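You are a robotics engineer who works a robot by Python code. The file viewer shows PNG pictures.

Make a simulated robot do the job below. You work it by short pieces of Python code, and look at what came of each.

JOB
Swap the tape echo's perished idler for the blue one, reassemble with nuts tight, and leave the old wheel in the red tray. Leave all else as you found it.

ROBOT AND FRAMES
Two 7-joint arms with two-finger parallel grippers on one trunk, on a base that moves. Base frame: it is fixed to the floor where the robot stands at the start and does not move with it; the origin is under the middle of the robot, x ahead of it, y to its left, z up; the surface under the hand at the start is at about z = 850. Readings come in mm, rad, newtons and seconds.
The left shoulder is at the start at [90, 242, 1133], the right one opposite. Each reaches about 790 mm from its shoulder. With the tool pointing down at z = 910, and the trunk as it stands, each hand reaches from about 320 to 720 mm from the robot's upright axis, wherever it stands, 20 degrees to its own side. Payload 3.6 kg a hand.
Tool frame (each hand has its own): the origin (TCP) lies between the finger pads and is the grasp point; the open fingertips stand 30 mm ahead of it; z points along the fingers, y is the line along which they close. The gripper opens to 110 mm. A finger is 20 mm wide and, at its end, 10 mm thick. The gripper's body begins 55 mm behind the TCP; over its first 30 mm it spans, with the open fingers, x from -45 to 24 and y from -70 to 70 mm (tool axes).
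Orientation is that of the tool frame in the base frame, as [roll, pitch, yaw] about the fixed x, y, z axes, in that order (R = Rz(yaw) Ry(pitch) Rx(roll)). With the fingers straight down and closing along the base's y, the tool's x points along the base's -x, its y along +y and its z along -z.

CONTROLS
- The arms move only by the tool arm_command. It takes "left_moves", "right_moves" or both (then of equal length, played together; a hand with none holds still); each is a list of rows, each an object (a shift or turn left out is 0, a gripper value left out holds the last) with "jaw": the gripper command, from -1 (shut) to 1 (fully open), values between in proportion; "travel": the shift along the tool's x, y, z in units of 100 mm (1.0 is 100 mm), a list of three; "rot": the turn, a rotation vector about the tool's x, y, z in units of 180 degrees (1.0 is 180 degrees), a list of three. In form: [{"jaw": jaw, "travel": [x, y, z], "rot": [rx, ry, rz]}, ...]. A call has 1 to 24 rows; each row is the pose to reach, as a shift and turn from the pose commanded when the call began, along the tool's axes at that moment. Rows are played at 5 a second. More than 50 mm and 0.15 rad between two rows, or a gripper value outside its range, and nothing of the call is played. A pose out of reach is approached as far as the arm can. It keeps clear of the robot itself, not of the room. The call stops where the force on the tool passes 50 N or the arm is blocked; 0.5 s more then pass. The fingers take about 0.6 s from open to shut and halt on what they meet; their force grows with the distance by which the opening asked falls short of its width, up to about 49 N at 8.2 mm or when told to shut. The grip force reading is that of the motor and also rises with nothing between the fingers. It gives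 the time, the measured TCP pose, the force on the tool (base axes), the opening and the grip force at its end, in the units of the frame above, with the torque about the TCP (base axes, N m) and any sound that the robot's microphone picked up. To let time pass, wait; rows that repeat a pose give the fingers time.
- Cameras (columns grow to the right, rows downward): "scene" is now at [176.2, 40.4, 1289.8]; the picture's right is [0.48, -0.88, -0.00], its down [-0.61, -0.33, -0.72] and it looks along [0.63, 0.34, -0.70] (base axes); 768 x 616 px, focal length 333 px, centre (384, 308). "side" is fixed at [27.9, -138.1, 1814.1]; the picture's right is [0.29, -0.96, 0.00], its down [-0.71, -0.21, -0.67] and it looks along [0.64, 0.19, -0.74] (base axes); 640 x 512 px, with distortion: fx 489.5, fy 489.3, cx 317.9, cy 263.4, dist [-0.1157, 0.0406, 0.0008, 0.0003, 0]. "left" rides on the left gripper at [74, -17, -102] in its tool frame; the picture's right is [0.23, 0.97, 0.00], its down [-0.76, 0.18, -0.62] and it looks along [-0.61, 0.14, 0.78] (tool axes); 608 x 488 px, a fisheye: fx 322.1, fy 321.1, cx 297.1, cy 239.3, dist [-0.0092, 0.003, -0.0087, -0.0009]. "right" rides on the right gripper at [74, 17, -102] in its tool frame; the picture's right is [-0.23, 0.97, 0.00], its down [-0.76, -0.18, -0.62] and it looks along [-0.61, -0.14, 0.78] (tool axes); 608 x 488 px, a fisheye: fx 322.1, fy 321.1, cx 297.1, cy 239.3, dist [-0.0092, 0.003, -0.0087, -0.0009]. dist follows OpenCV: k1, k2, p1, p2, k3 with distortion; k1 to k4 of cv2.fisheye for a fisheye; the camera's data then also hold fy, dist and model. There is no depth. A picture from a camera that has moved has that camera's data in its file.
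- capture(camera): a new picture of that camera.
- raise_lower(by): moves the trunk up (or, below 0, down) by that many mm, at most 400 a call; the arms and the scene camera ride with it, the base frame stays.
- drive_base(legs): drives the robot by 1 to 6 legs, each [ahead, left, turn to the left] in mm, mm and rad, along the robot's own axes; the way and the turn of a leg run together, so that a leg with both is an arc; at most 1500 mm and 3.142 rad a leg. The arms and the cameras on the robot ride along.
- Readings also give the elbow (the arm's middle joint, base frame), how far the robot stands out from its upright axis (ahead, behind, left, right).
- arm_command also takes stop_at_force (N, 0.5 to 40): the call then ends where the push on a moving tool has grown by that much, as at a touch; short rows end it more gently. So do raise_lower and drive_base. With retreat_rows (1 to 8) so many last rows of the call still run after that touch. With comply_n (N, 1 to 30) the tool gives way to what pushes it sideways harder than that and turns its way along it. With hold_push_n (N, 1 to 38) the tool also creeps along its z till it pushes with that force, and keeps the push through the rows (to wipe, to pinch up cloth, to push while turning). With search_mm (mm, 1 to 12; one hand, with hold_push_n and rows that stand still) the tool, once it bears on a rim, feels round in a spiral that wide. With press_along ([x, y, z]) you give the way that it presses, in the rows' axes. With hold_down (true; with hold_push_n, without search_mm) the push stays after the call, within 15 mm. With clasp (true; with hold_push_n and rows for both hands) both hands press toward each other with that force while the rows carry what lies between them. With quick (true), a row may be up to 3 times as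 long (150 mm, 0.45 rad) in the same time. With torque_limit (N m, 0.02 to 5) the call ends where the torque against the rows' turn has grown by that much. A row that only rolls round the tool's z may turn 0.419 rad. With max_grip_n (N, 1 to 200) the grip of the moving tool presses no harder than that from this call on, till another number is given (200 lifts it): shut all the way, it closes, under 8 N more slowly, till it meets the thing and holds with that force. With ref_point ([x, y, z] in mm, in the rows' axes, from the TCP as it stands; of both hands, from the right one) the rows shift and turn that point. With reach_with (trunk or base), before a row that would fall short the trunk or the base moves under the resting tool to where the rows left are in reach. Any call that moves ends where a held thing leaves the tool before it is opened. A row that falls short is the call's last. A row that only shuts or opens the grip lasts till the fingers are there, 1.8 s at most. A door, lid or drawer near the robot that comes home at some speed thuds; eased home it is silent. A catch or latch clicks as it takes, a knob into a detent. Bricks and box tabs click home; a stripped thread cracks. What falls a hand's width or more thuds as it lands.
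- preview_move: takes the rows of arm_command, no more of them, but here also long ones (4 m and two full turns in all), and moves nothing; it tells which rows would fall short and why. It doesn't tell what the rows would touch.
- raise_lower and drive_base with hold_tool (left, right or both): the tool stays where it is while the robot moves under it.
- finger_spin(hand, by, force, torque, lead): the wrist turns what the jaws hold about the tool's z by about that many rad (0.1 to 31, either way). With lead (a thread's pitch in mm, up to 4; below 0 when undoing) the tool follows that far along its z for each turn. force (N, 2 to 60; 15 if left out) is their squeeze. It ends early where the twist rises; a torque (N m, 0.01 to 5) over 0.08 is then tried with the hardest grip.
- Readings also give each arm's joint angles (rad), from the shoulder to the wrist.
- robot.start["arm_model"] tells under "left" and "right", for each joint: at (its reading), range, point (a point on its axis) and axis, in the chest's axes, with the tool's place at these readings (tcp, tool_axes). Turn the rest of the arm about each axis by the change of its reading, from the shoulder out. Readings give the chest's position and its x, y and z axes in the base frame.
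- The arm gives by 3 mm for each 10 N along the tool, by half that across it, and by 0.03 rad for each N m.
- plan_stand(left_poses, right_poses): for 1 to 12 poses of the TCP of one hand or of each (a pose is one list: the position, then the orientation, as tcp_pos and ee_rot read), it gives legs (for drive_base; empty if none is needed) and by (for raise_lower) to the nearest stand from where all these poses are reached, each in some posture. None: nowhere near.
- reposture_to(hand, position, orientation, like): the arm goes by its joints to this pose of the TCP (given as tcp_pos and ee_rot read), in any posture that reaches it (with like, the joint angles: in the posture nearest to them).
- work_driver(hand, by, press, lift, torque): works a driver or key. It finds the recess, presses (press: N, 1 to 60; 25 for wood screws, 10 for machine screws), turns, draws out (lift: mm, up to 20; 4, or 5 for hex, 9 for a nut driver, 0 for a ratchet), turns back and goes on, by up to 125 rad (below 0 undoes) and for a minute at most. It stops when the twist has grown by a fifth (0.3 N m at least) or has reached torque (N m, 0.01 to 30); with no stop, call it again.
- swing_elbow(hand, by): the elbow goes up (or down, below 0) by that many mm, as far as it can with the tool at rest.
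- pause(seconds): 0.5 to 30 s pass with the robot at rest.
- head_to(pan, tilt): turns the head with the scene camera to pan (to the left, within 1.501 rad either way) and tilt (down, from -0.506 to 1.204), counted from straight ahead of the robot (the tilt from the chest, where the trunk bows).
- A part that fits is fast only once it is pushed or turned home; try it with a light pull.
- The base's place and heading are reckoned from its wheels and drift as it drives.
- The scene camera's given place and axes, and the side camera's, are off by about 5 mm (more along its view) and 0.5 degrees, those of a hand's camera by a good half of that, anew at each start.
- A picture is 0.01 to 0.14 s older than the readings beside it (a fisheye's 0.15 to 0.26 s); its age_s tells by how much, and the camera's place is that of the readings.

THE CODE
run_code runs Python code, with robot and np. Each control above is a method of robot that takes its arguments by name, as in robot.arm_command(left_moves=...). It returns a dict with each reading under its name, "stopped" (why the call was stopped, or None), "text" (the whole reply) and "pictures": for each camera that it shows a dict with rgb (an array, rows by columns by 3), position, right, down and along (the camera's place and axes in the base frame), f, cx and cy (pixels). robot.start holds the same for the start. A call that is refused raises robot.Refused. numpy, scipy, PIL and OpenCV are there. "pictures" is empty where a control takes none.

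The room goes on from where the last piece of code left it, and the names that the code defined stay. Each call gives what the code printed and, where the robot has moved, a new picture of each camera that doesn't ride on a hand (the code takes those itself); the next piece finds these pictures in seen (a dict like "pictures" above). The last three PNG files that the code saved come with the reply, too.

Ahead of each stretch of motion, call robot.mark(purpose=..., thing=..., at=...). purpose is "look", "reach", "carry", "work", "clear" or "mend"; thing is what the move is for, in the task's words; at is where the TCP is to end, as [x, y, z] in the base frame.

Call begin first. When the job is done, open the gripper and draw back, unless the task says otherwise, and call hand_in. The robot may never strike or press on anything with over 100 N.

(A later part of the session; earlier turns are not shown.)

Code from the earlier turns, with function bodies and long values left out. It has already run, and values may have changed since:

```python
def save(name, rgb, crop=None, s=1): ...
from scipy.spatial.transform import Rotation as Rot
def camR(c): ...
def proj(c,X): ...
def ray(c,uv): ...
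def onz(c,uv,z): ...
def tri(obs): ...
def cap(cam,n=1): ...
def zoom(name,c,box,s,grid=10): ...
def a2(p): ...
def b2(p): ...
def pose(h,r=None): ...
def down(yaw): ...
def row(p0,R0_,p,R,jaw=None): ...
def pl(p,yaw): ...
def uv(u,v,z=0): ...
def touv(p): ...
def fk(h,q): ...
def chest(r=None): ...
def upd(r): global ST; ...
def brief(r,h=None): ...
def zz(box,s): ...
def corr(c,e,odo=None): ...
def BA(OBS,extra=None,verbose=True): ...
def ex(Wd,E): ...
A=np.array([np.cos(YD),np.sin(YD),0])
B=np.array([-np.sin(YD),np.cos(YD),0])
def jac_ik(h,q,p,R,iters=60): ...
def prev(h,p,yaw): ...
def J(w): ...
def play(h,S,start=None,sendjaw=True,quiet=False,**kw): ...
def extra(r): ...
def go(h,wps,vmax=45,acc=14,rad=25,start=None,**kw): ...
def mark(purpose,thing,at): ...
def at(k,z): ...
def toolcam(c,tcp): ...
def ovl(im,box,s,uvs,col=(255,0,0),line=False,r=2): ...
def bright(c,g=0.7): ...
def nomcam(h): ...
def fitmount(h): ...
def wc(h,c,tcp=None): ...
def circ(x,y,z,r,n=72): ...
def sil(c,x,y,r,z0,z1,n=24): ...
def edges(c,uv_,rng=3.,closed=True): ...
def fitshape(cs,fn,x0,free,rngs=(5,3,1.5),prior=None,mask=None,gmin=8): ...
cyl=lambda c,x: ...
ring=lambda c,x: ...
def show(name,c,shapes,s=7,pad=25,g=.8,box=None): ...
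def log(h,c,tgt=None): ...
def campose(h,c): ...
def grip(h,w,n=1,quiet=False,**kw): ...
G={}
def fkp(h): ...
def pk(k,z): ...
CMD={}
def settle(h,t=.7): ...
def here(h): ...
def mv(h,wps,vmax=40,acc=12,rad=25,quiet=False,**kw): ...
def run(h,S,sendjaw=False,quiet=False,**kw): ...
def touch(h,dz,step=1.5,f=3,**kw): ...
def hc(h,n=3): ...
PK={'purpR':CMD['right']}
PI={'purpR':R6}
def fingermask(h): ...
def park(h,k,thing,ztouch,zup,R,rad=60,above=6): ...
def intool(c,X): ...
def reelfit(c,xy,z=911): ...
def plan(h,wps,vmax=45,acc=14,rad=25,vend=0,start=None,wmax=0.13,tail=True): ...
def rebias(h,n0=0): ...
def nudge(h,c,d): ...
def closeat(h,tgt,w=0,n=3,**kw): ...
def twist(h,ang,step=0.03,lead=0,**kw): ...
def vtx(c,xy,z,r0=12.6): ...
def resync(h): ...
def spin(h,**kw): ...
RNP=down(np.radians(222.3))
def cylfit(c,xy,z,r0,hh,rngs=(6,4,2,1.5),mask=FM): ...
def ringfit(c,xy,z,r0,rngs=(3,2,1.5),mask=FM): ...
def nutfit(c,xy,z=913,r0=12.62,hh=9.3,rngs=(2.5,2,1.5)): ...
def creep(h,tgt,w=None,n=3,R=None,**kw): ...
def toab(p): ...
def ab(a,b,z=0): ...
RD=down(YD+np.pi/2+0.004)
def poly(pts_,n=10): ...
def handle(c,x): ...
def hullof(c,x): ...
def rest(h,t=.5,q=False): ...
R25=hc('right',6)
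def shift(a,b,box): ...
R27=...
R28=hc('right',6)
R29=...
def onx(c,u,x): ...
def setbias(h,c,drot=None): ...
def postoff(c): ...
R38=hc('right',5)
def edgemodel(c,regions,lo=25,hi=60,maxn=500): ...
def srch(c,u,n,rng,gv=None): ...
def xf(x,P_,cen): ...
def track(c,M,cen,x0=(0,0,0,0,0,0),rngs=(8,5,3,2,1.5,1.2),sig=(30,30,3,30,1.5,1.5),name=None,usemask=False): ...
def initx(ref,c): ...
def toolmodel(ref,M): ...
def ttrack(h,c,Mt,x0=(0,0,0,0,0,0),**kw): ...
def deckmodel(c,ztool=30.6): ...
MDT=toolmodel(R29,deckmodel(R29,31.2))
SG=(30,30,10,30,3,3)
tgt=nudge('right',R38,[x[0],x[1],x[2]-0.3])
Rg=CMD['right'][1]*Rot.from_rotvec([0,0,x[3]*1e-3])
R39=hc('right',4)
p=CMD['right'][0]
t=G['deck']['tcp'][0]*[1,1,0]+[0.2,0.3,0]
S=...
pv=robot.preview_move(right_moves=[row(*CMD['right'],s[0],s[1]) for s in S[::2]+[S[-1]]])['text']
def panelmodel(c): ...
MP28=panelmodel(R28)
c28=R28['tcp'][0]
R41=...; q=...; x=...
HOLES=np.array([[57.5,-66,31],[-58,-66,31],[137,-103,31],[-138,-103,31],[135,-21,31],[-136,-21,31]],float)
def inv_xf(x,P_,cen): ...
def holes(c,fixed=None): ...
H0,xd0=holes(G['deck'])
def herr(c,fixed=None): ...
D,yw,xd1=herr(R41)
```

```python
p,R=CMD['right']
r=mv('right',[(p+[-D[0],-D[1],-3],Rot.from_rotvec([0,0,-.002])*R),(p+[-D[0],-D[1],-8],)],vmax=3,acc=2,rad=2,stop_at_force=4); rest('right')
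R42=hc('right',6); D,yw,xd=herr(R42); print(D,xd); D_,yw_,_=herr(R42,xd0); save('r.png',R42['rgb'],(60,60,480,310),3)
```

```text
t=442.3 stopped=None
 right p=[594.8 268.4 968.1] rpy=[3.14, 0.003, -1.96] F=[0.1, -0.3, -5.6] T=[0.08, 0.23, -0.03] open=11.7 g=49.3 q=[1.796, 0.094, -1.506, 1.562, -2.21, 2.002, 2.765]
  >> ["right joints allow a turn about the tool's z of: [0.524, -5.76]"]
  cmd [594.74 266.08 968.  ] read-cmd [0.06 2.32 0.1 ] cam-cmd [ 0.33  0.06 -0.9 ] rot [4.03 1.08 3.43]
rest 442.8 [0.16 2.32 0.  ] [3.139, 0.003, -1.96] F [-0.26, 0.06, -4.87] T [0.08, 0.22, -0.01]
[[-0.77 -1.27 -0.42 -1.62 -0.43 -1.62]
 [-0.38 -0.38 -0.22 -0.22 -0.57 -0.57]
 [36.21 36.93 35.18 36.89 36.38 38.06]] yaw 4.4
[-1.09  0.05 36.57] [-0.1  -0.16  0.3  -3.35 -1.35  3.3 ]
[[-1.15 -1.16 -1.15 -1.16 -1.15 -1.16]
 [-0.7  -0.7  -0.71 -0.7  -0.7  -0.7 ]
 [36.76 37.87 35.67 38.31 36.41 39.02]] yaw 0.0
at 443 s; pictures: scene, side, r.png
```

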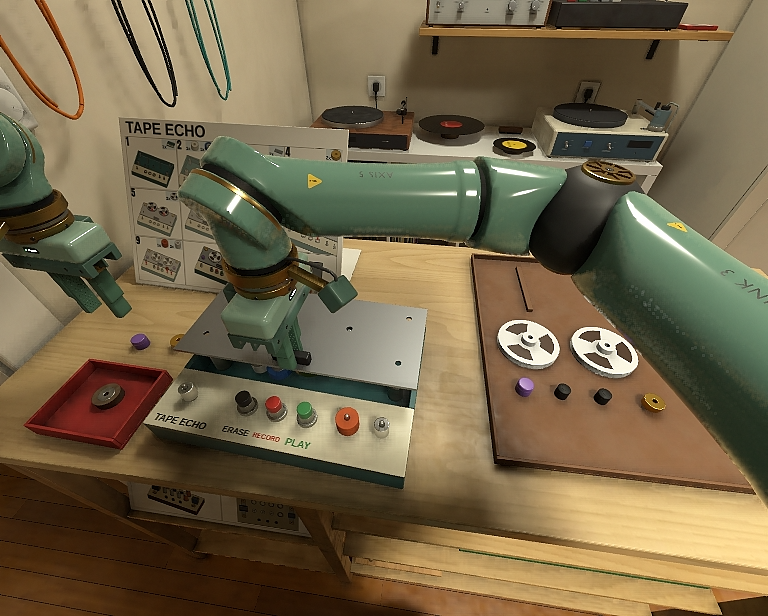

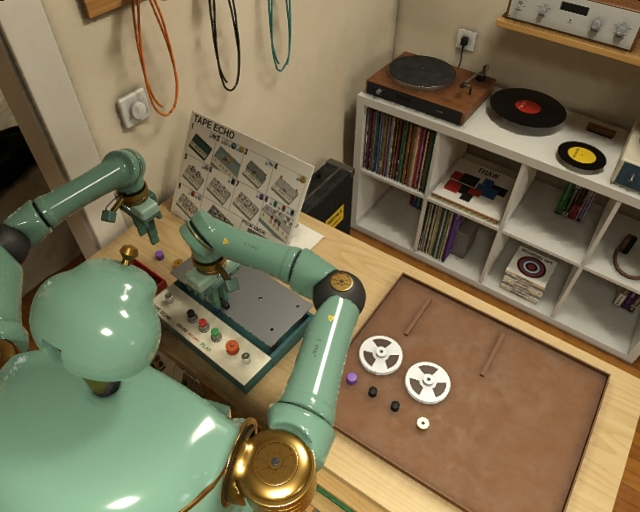

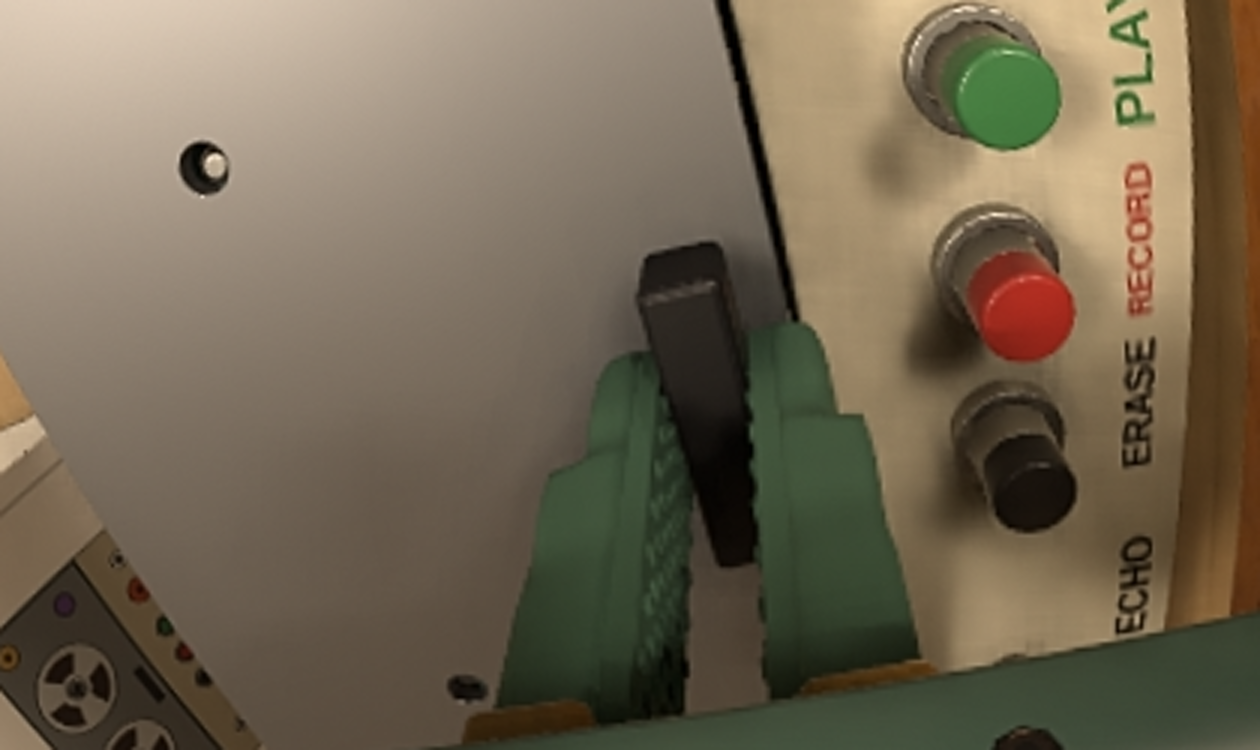

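```python
p,R=CMD['right']; q_=p+[0.8,0.1,0]
zs=[-0.7,-2,-3.5,-5,-7,-9.5,-12,-14.5,-17,-19,-20.3,-21]
r=run('right',[(q_+[0,0,z],R,None) for z in zs],stop_at_force=6); rest('right')
R43=hc('right',6); L19=hc('left',5); D,yw,_=herr(R43,xd); save('r.png',R43['rgb'],(60,60,480,310),3); save('l.png',L19['rgb'],(0,40,200,280),4); zoom('a.png',cap('scene',4),(170,280,440,420),5)
```

```text
t=445.6 stopped=None
 right p=[594.6 268.6 947.1] rpy=[3.14, 0.005, -1.961] F=[1.5, -0.3, -4.2] T=[0.12, 0.13, -0.12] open=11.7 g=49.0 q=[1.756, 0.093, -1.524, 1.564, -2.234, 1.969, 2.782]
  >> ["right joints allow a turn about the tool's z of: [0.524, -5.934]"]
  cmd [595.54 266.18 947.  ] read-cmd [-0.94  2.42  0.1 ] cam-cmd [-0.4   0.31  1.62] rot [ 3.25 -0.59  1.9 ]
rest 446.1 [-0.94  2.42  0.2 ] [3.14, 0.003, -1.961] F [0.63, -0.33, -4.84] T [0.09, 0.26, -0.03]
[[-0.54 -0.83 -0.33 -1.04 -0.34 -1.04]
 [ 0.13  0.13  0.23  0.23  0.02  0.02]
 [15.86 16.59 14.95 16.68 15.87 17.57]] yaw 2.6
at 446 s; pictures: scene, side, r.png, l.png, a.png
```

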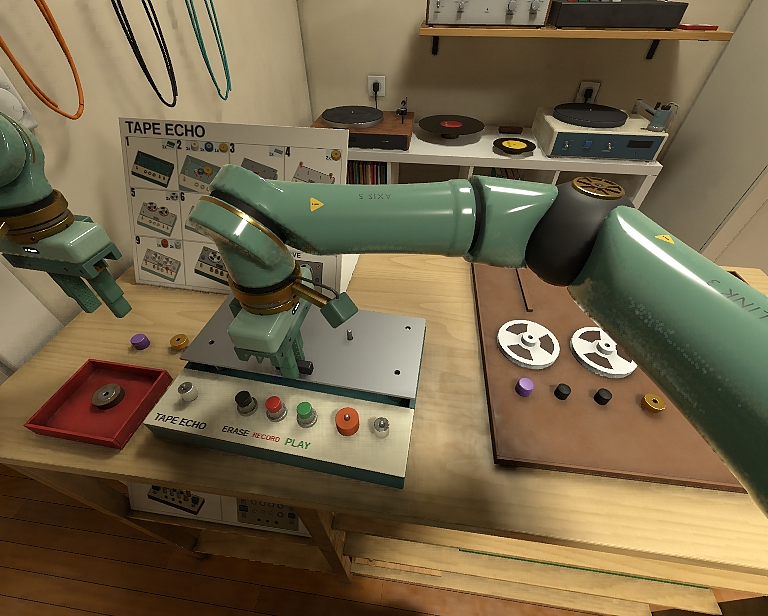

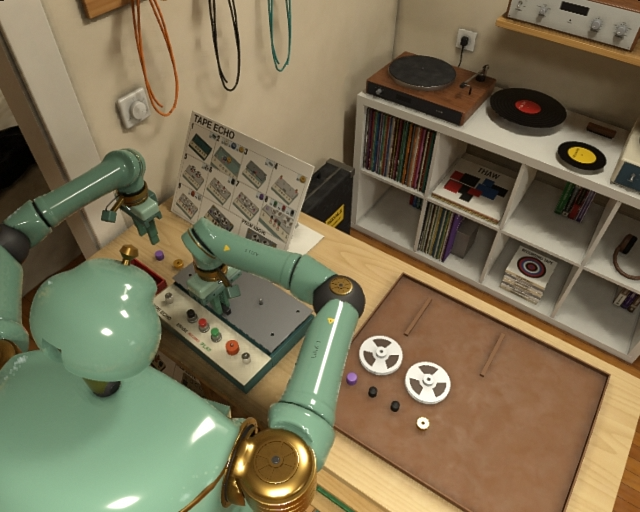

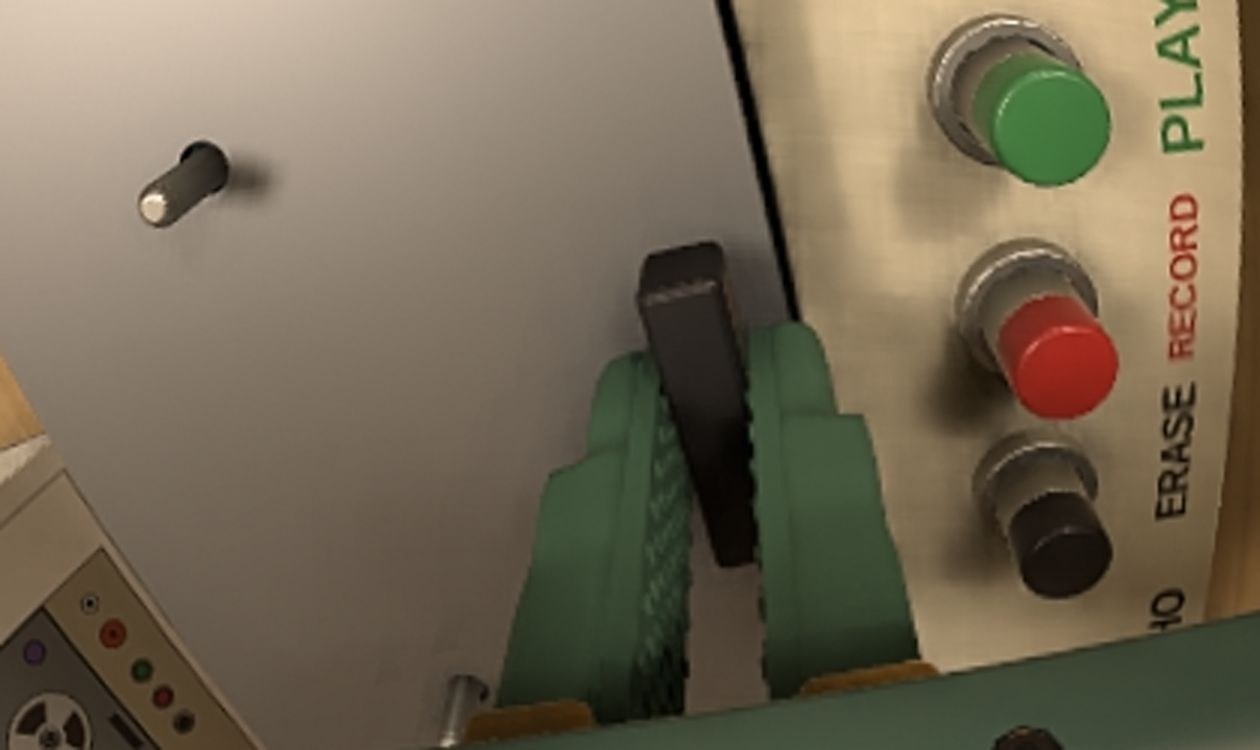

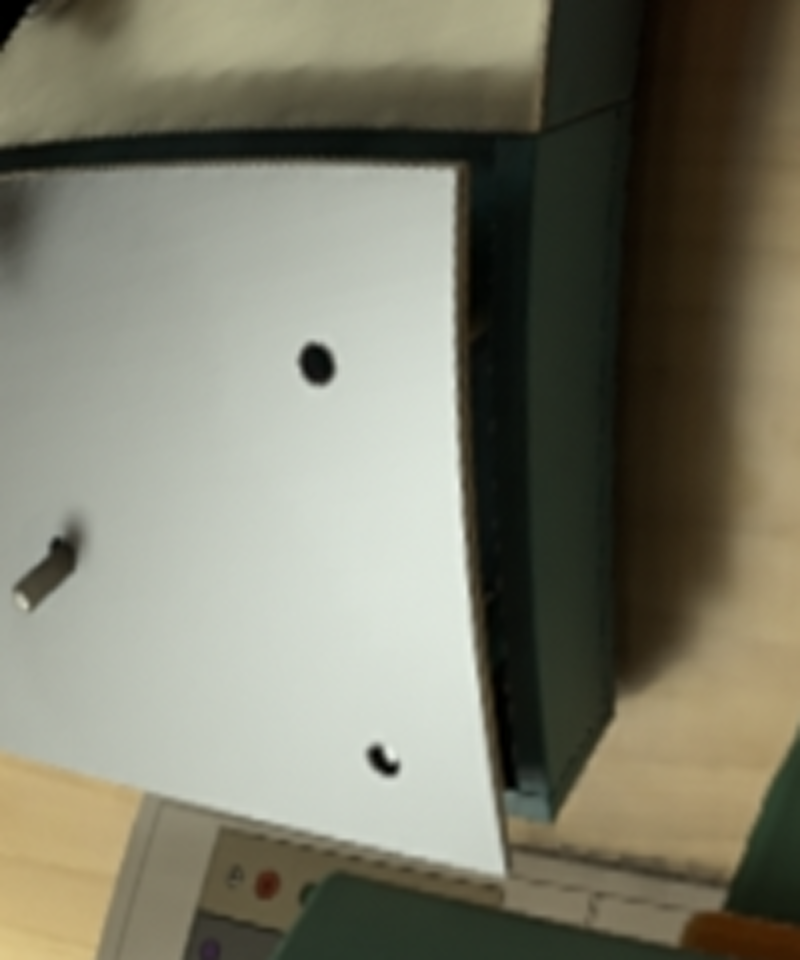

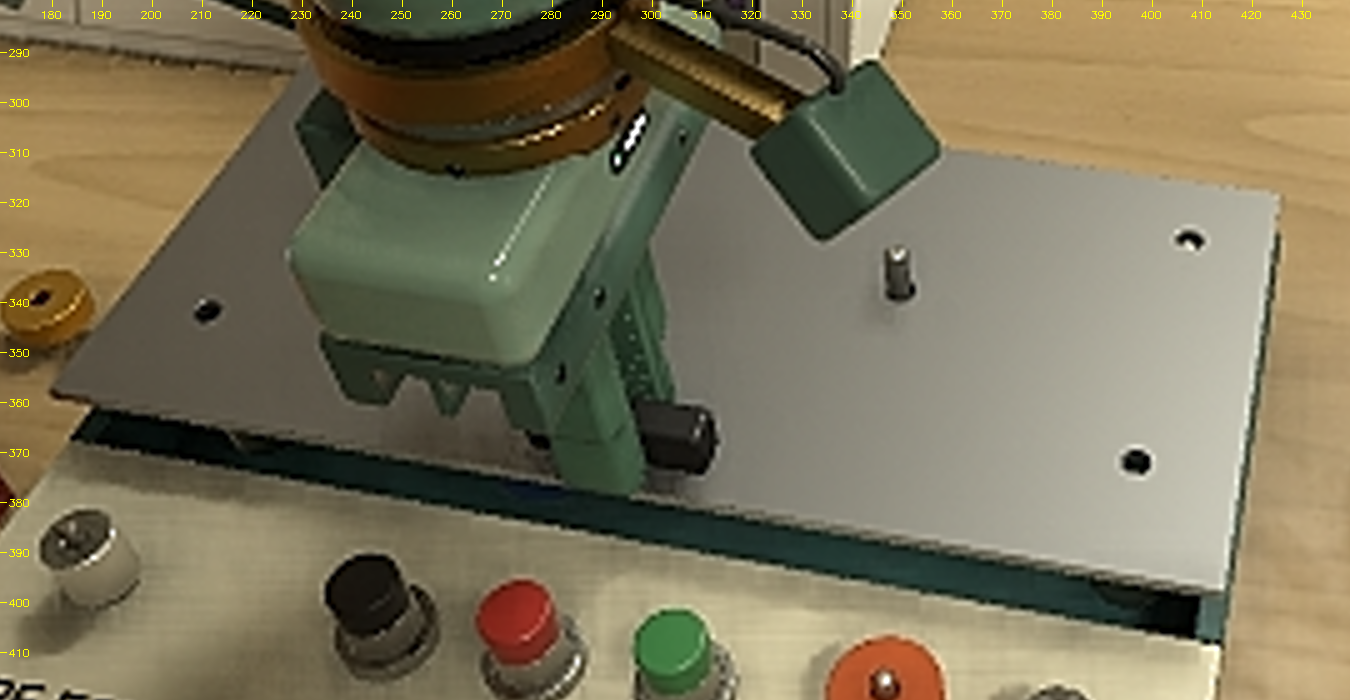

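```python
import inspect
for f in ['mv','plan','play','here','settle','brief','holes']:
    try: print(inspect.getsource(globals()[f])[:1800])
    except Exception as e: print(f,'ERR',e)
c=hc('right'); d,yw,_=herr(c,xd); print(d,yw,c['tcp'][0])
save('a.png',bright(c,.8)['rgb'],None,2)
save('b.png',bright(G['deck'],.8)['rgb'],None,2)
```

```text
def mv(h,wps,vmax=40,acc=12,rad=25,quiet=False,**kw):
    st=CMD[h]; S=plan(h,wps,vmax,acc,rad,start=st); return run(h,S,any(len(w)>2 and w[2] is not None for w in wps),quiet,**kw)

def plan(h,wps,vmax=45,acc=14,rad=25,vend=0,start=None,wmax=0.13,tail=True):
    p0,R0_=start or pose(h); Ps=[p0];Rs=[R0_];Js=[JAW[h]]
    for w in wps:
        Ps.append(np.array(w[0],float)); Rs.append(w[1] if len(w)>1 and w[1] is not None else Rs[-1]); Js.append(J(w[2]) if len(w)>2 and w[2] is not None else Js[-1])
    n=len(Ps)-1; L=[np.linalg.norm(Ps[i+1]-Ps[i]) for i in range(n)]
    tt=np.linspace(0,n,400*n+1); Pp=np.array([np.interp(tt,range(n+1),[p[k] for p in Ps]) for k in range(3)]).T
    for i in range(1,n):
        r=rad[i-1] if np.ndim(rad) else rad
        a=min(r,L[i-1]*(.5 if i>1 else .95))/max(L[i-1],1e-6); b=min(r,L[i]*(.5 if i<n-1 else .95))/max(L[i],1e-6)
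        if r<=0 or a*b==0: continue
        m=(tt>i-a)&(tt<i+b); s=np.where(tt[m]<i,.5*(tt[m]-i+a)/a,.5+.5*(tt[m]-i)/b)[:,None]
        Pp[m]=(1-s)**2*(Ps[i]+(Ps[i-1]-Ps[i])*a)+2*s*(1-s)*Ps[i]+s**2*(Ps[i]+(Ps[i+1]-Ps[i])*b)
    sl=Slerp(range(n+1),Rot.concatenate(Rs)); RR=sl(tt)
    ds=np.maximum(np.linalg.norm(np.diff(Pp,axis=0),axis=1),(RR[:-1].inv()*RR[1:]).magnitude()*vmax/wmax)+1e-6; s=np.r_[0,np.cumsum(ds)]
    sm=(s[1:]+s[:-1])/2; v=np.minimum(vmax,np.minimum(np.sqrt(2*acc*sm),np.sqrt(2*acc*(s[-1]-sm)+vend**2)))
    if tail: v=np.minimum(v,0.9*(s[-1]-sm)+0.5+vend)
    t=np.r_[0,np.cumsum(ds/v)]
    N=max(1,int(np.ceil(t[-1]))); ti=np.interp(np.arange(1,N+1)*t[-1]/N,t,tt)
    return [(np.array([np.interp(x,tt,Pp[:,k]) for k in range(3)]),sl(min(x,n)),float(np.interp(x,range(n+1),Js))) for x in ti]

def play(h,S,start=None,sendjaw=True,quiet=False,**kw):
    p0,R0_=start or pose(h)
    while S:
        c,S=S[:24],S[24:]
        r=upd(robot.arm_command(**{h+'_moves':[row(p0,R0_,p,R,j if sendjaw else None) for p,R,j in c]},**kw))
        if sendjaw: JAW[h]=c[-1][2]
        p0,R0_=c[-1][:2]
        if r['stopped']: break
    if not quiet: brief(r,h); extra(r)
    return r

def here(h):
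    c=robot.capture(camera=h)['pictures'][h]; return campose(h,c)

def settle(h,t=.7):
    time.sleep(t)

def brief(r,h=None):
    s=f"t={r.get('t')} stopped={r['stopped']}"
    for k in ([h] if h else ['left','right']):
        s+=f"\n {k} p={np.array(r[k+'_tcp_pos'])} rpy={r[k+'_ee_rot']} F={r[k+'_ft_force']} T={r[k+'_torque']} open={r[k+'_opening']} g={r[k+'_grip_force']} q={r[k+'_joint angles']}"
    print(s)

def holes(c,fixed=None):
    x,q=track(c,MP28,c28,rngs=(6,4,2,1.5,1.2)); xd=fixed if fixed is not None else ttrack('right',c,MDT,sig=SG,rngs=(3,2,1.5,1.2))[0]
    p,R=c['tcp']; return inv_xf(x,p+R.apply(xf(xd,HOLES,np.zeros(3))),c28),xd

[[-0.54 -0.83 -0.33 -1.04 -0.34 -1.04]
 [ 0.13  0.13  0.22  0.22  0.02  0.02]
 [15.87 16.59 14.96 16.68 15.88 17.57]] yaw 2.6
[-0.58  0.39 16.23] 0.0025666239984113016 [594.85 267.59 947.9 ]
at 446 s; pictures: a.png, b.png
```

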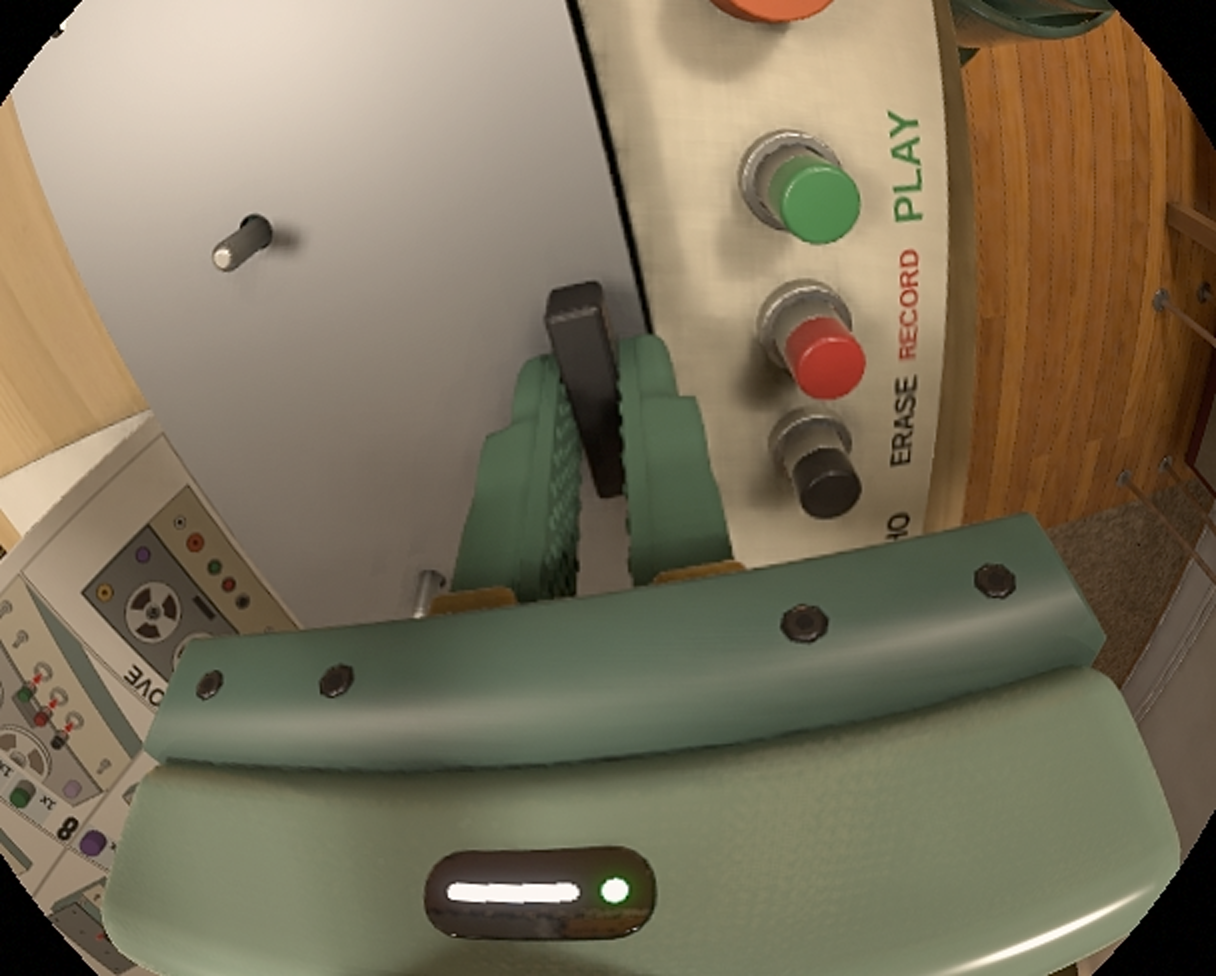

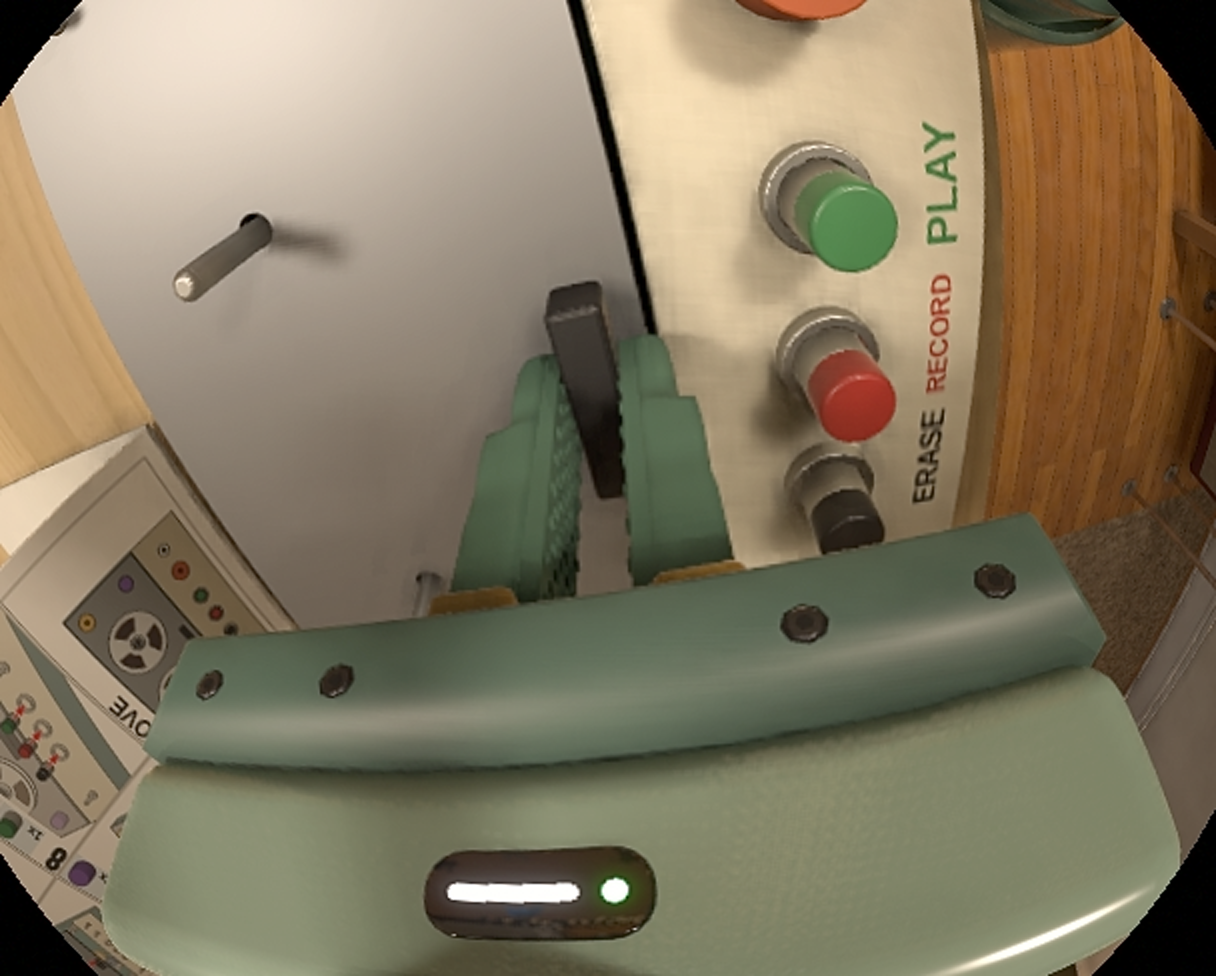

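```python
p,R=CMD['right']
tg=p+0.5*np.r_[A[:2],0]
mark('carry','deck plate',[595.9,267.4,930.4])
S=[(np.r_[(p+(tg-p)*min(1,(i+1)/2))[:2],p[2]-z],R,None) for i,z in enumerate([1,2.2,3.5,5,6.5,8,10,12,13.5,15,16.2,17.3,18.3,19.3])]
r=run('right',S,stop_at_force=8)
rest('right')
c=hc('right'); d,yw,_=herr(c,xd); print(d,yw,c['tcp'][0])
save('a.png',bright(c,.8)['rgb'],None,2)
```

```text
t=449.1 stopped=None
 right p=[597.  268.1 930.4] rpy=[-3.136, 0.003, -1.961] F=[1.5, 2.5, -0.1] T=[-0.05, 0.09, -0.11] open=11.7 g=49.2 q=[1.724, 0.094, -1.543, 1.564, -2.255, 1.941, 2.796]
  >> ["right joints allow a turn about the tool's z of: [0.524, -5.934]"]
  cmd [596.01 265.99 927.7 ] read-cmd [0.99 2.11 2.7 ] cam-cmd [ 0.89 -0.11  1.83] rot [ 1.31 -5.7   1.42]
rest 449.6 [0.99 2.11 2.7 ] [-3.136, 0.003, -1.961] F [1.3, 2.23, 1.1] T [-0.04, 0.1, -0.12]
[[ 0.78  0.61  0.9   0.49  0.89  0.49]
 [-0.07 -0.07 -0.01 -0.01 -0.13 -0.13]
 [-0.54  0.06 -1.05  0.37 -0.82  0.58]] yaw 1.5
[ 0.61 -0.33 -0.24] 0.001483676463134172 [596.94 266.99 929.96]
at 450 s; pictures: scene, side, a.png
```

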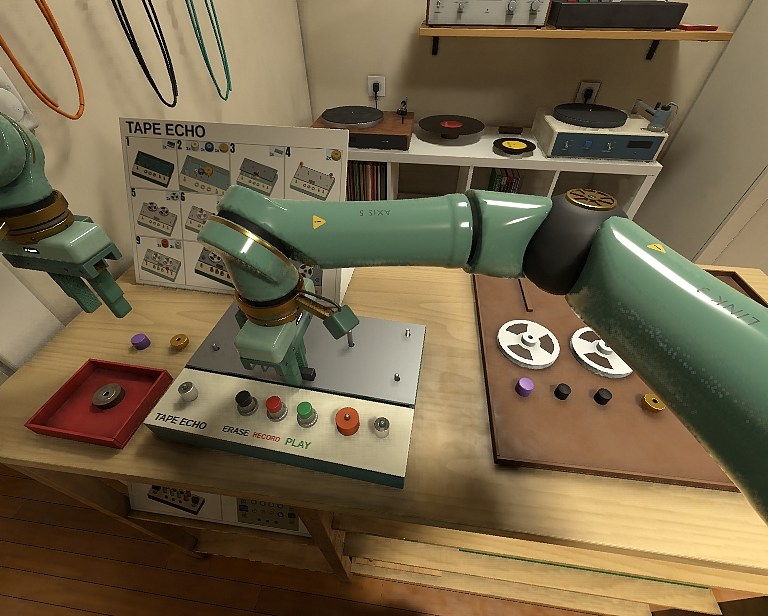

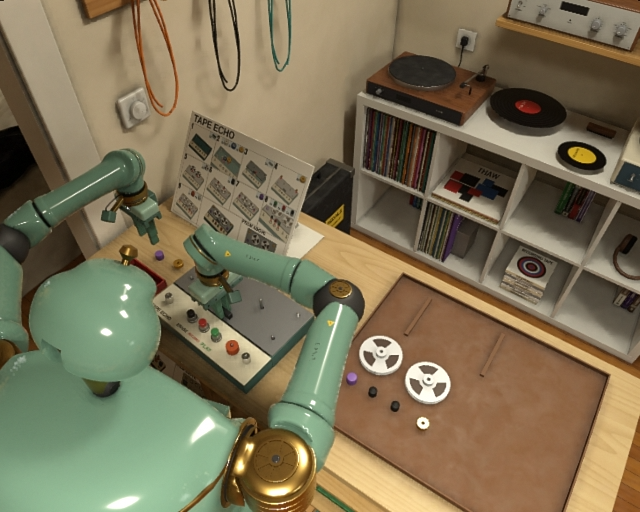

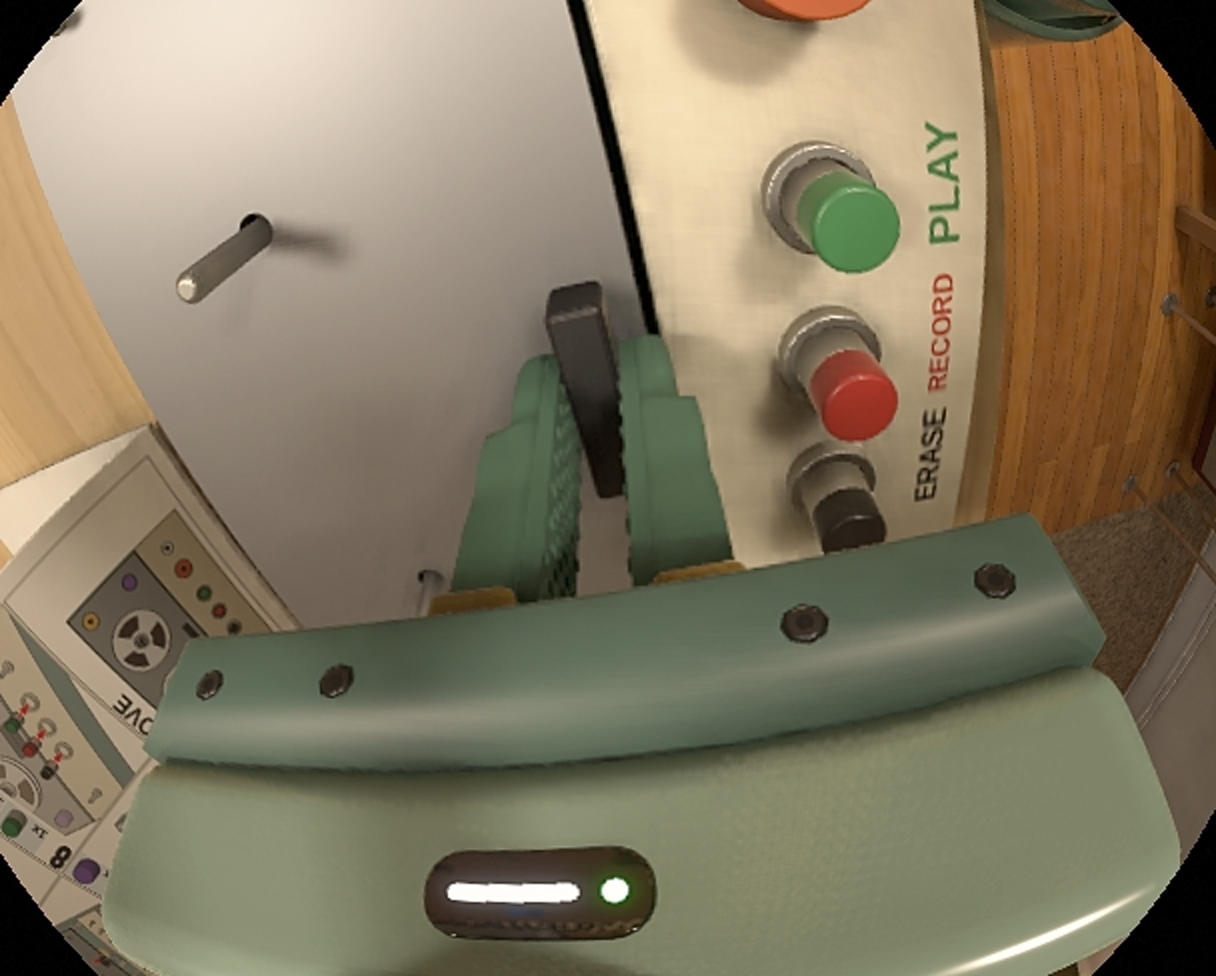

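```python
cl=hc('left'); cs=cap('scene',3)
a=np.hstack([bright(G['deckL'],.8)['rgb'],bright(cl,.8)['rgb']]); save('a.png',a,None,1.3)
a=np.vstack([zoom(None,G['deckS'],(130,290,450,490),4,0),zoom(None,cs,(130,290,450,490),4,0)]); save('b.png',a)
print(G['deckL']['tcp'][0],cl['tcp'][0])
for k in PK: print(k,PK[k][0],np.degrees(PK[k][1].as_euler('xyz')),PI[k]['tcp'][0],PI[k]['open'],PI[k]['read'][0])
for k in G:
    if isinstance(G[k],dict) and 'tcp' in G[k]: print(k,G[k]['tcp'][0],G[k]['read'][0],G[k]['cmd'][0] if 'cmd' in G[k] else None,np.degrees(G[k]['tcp'][1].as_euler('xyz')),G[k].get('open'))
save('c.png',np.hstack([bright(PI['nutR'],.8)['rgb'],bright(G['nutR'],.8)['rgb']]),None,1.3)
```

```text
[718.46 516.82 985.17] [717.51 516.84 985.21]
purpR [536.93 -52.59 886.68] [-180.     0.  -112.7] [537.68 -52.7  887.37] 21.9 [537.9 -52.  887.2]
capR [ 519.03 -104.23  887.18] [-180.     0.  -112.7] [ 519.23 -103.65  887.36] 17.1 [ 519.3 -103.3  887.5]
capL [ 500.76 -156.11  887.18] [-180.     0.  -112.7] [ 500.08 -155.71  886.63] 17.0 [ 499.6 -154.8  887.5]
reelR [613.79 -99.53 896.1 ] [-180.     0.  -112.7] [ 614.2  -100.34  896.44] 22.6 [614.3 -99.5 896.1]
reelL [ 573.93 -212.71  897.5 ] [-180.     0.  -112.7] [ 575.1  -212.28  896.63] 23.1 [ 575.7 -211.5  897.5]
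nutR [ 477.41 -215.83  889.9 ] [-180.     0.    42.3] [ 478.96 -215.63  889.88] 22.7 [ 478.  -215.4  889.9]
purpL [746.48 530.15 884.2 ] [180.    0.  157.3] [747.49 529.27 883.12] 21.8 [747.2 528.9 884.2]
nutL [731.16 465.57 882.8 ] [180.    0.  157.3] [731.26 465.09 882.43] 23.1 [730.9 464.6 882.8]
deck [ 659.54 -237.56  897.1 ] [-180.     0.  -107.8] [ 660.96 -237.69  896.93] 11.7 [ 661.3 -236.7  898.1]
purpR [563.44 134.23 932.9 ] [564.  134.8 933.1] None [-179.88    0.24 -112.7 ] 21.9
capR [635.09 188.44 954.21] [634.5 189.2 954. ] [635.6 188.  953.5] [ 179.8    -0.31 -112.65] 17.1
capL [679.78 294.49 952.86] [679.9 295.5 952.8] [680.58 295.18 954.5 ] [ 179.9    -0.14 -112.75] 17.0
reelR [636.23 187.48 940.78] [636.1 188.2 940.6] [635.25 187.85 942.35] [-179.84    0.24 -112.85] 22.6
reelL [678.74 294.48 941.47] [678.  295.2 941.8] [679.33 294.8  940.28] [-179.79    0.2  -112.95] 23.1
nutR [638.96 101.2  932.12] [639.1 101.6 932.1] [638.3 101.1 933.3] [-179.99    0.03  -98.14] 23.9
nutR_off [638.76 101.33 942.71] [638.6 101.3 942.4] [638.76 101.33 942.71] [-179.72   -0.86 -167.9 ] 23.5
purpL [668.08 385.2  933.76] [668.2 385.1 933.8] [667.79 384.95 932.34] [-179.92    0.01  157.54] 21.8
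nutL [744.54 355.55 931.59] [745.  355.2 932. ] [745.19 357.64 932.25] [-179.92    0.08  143.01] 24.1
nutL_off [742.79 356.03 940.82] [743.4 355.6 941.4] [742.79 356.03 940.82] [-179.99   -0.19  -86.22] 23.5
deck [595.92 267.43 930.36] [595.7 268.5 929.6] [596.48 267.87 930.7 ] [-179.89   -0.3  -112.28] 11.7
deckL [718.46 516.82 985.17] [718.  516.1 985.8] [717.14 516.1  985.  ] [-179.98    0.17  157.34] 36.0
idler [634.23 297.45 899.96] [634.2 297.7 900.1] [631.91 297.01 900.02] [179.99   0.26  75.45] 34.4
blue [ 550.68 -489.01  888.47] [ 550.5 -488.4  888.1] [ 547.93 -488.61  887.56] [ 179.72   -0.24 -112.16] 34.9
at 450 s; pictures: a.png, b.png, c.png
```

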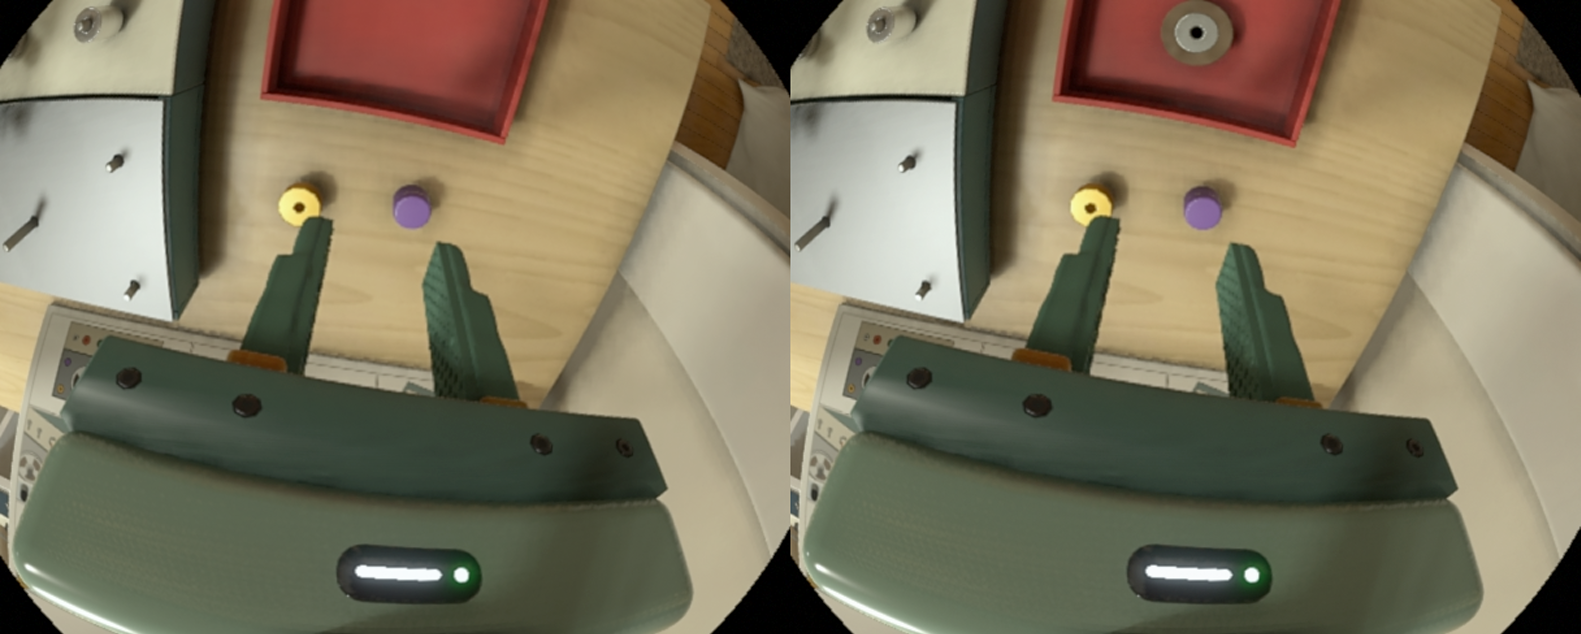

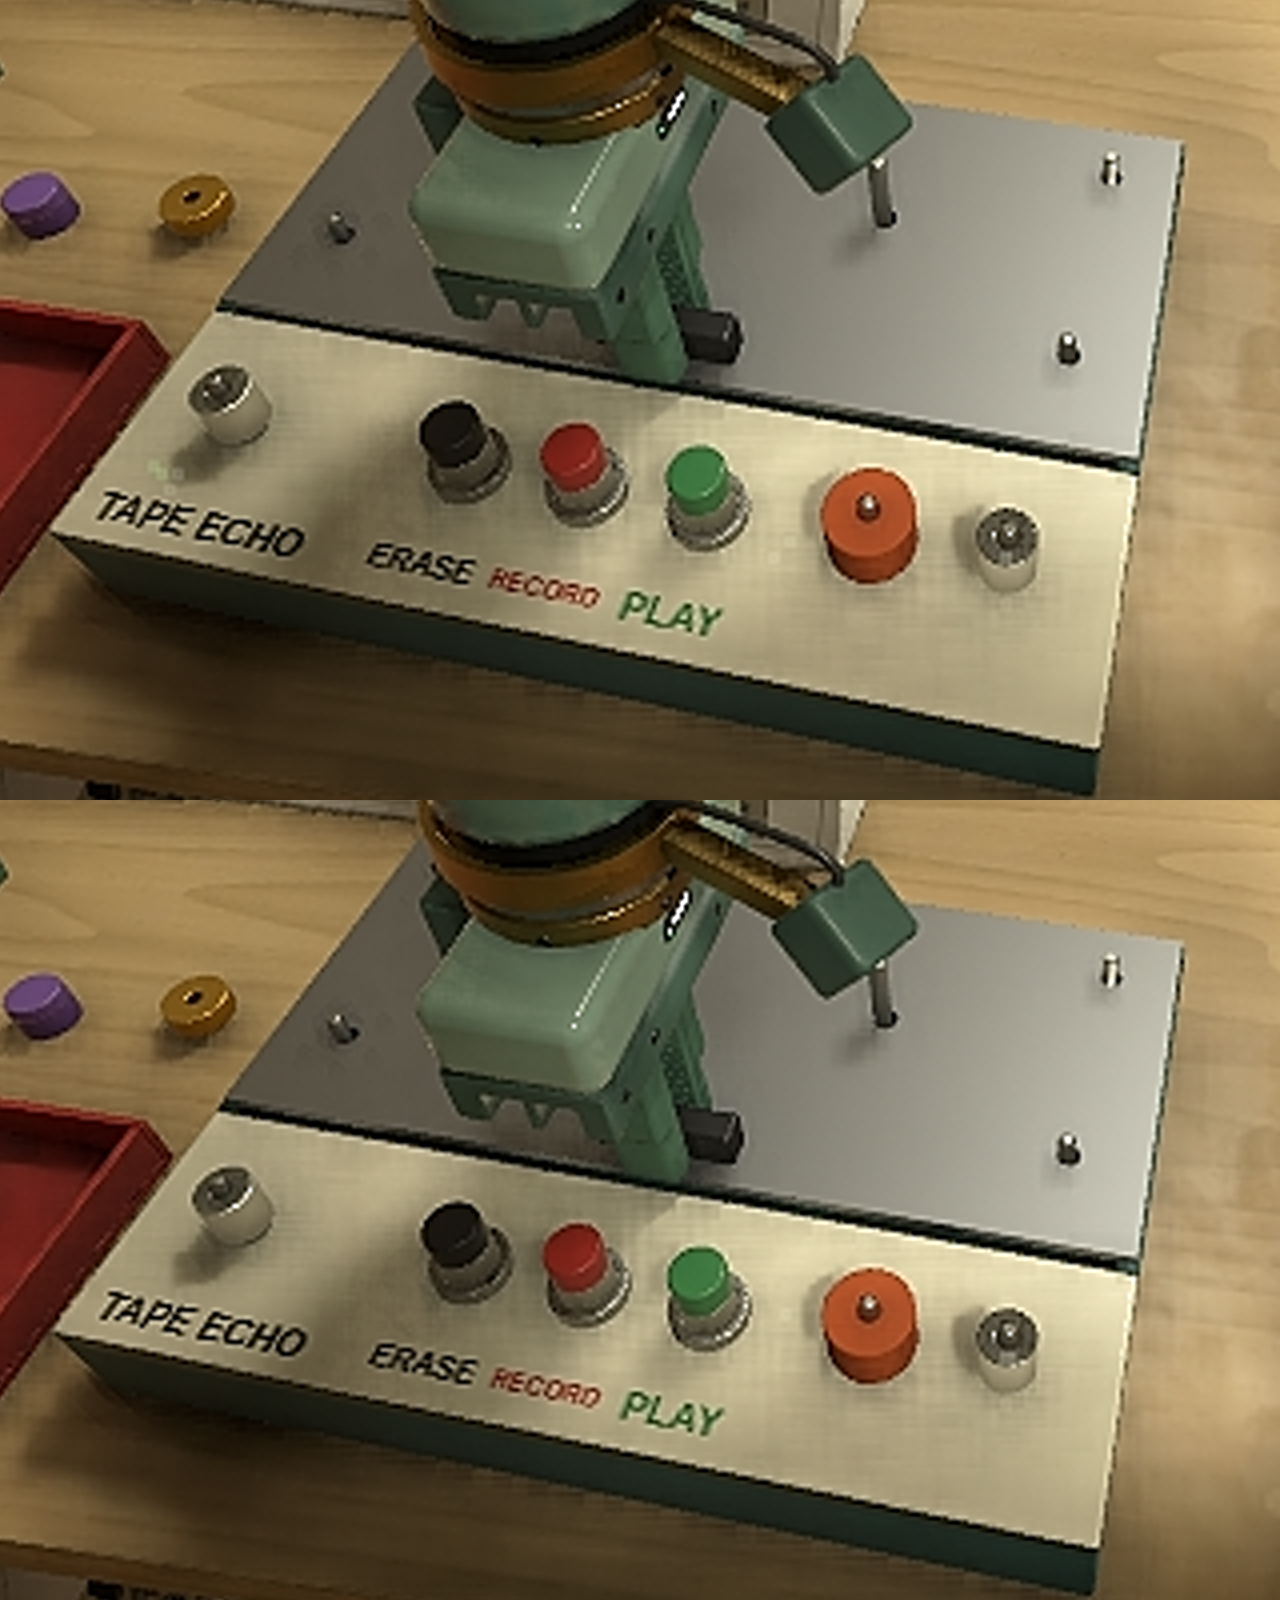

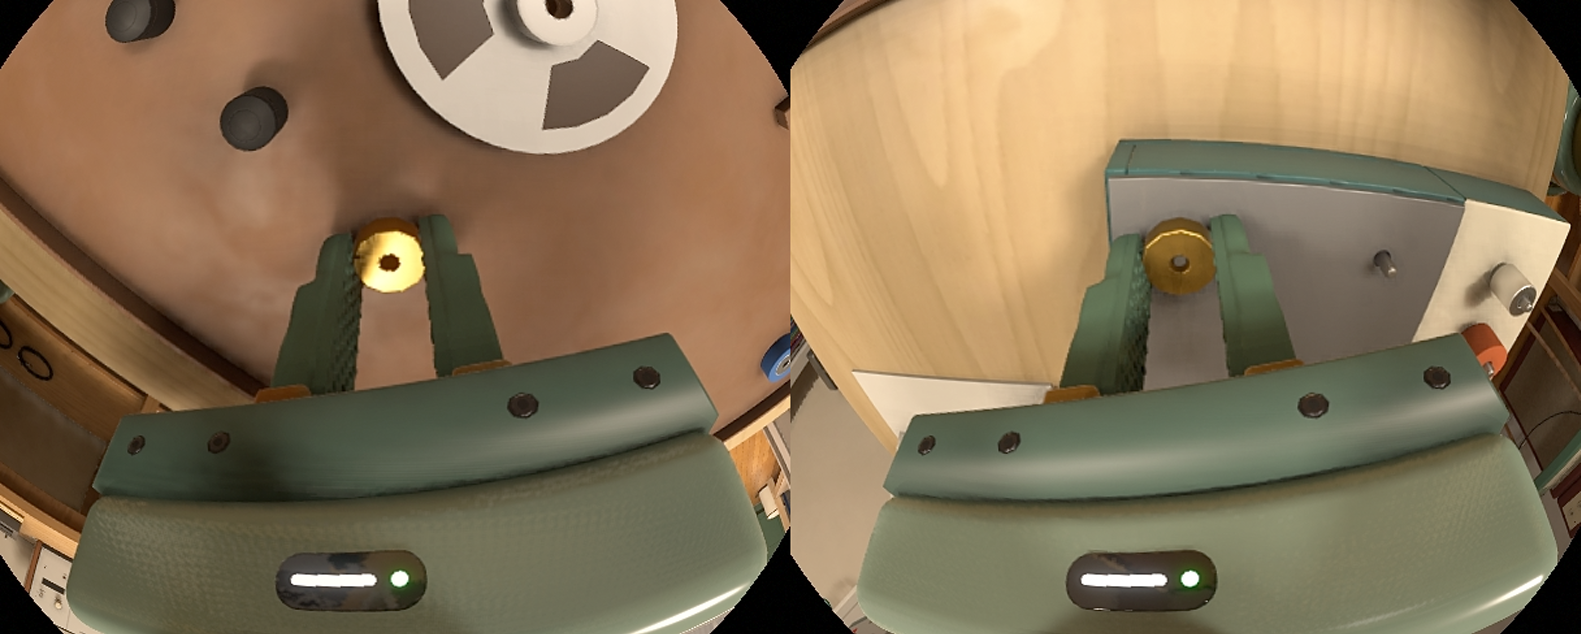

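```python
h='right'
G['deck2']=c
p,R=CMD[h]
mark('clear','deck plate',[p[0],p[1],985])
r=grip(h,24,n=2,quiet=True); print(r['right_opening'],r['right_ft_force'])
pn=np.array([478.5,-215.6,915.])
mark('reach','right brass nut',[478.5,-215.6,889.5])
S=plan(h,[(np.r_[p[:2],992],R,26),(np.r_[pn[:2],975],RNP,38),(pn,)],vmax=45,acc=12,rad=45,start=CMD[h],wmax=0.145)
print(len(S))
pv=robot.preview_move(right_moves=[row(p,R,s[0],s[1],None) for s in S[::2]][:24]); print(pv['text'][:400])
r=run(h,S,True)
rest(h)
c=hc(h); X,t,e=nutfit(c,(478.9,-215.6),870,rngs=(5,3,2,1.5)); print(X,t,e,vtx(c,X[:2],X[2]))
print('ref',nutfit(PI['nutR'],(478.9,-215.6),870),vtx(PI['nutR'],nutfit(PI['nutR'],(478.9,-215.6),870)[0][:2],nutfit(PI['nutR'],(478.9,-215.6),870)[0][2]))
show('a.png',c,[sil(c,X[0],X[1],12.62,X[2]-9.3,X[2])],s=6,pad=40)
```

```text
23.4 [-0.6, 0.4, -0.4]
27
every row is in reach
t=457.0 stopped=None
 right p=[ 480.7 -214.2  914.8] rpy=[-3.134, -0.001, 0.741] F=[-0.1, 0.2, -0.6] T=[-0.01, -0.01, 0.02] open=37.8 g=0.0 q=[2.063, 1.691, -1.911, 2.192, -2.224, 1.878, -0.836]
  >> ["right joints allow a turn about the tool's z of: [3.84, -2.094]"]
  cmd [ 478.5 -215.6  915. ] read-cmd [ 2.2  1.4 -0.2] cam-cmd [4.44 2.84 0.58] rot [4.83 5.44 1.24]
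rest 457.5 [2.  1.5 0. ] [-3.134, -0.001, 0.741] F [0.37, 0.04, 0.0] T [-0.04, 0.01, -0.01]
[ 476.59 -216.54  865.27] [-5.86 -0.7  50.12] 0.33516201503797244 (np.float64(19.265072902124423), np.float64(0.17047921893815576))
ref (array([ 477.43, -216.49,  865.85]), array([-1.53, -0.43, 24.05]), 0.7739162474709522) (np.float64(21.202013783543492), np.float64(0.09979855336189758))
at 458 s; pictures: scene, side, a.png
```

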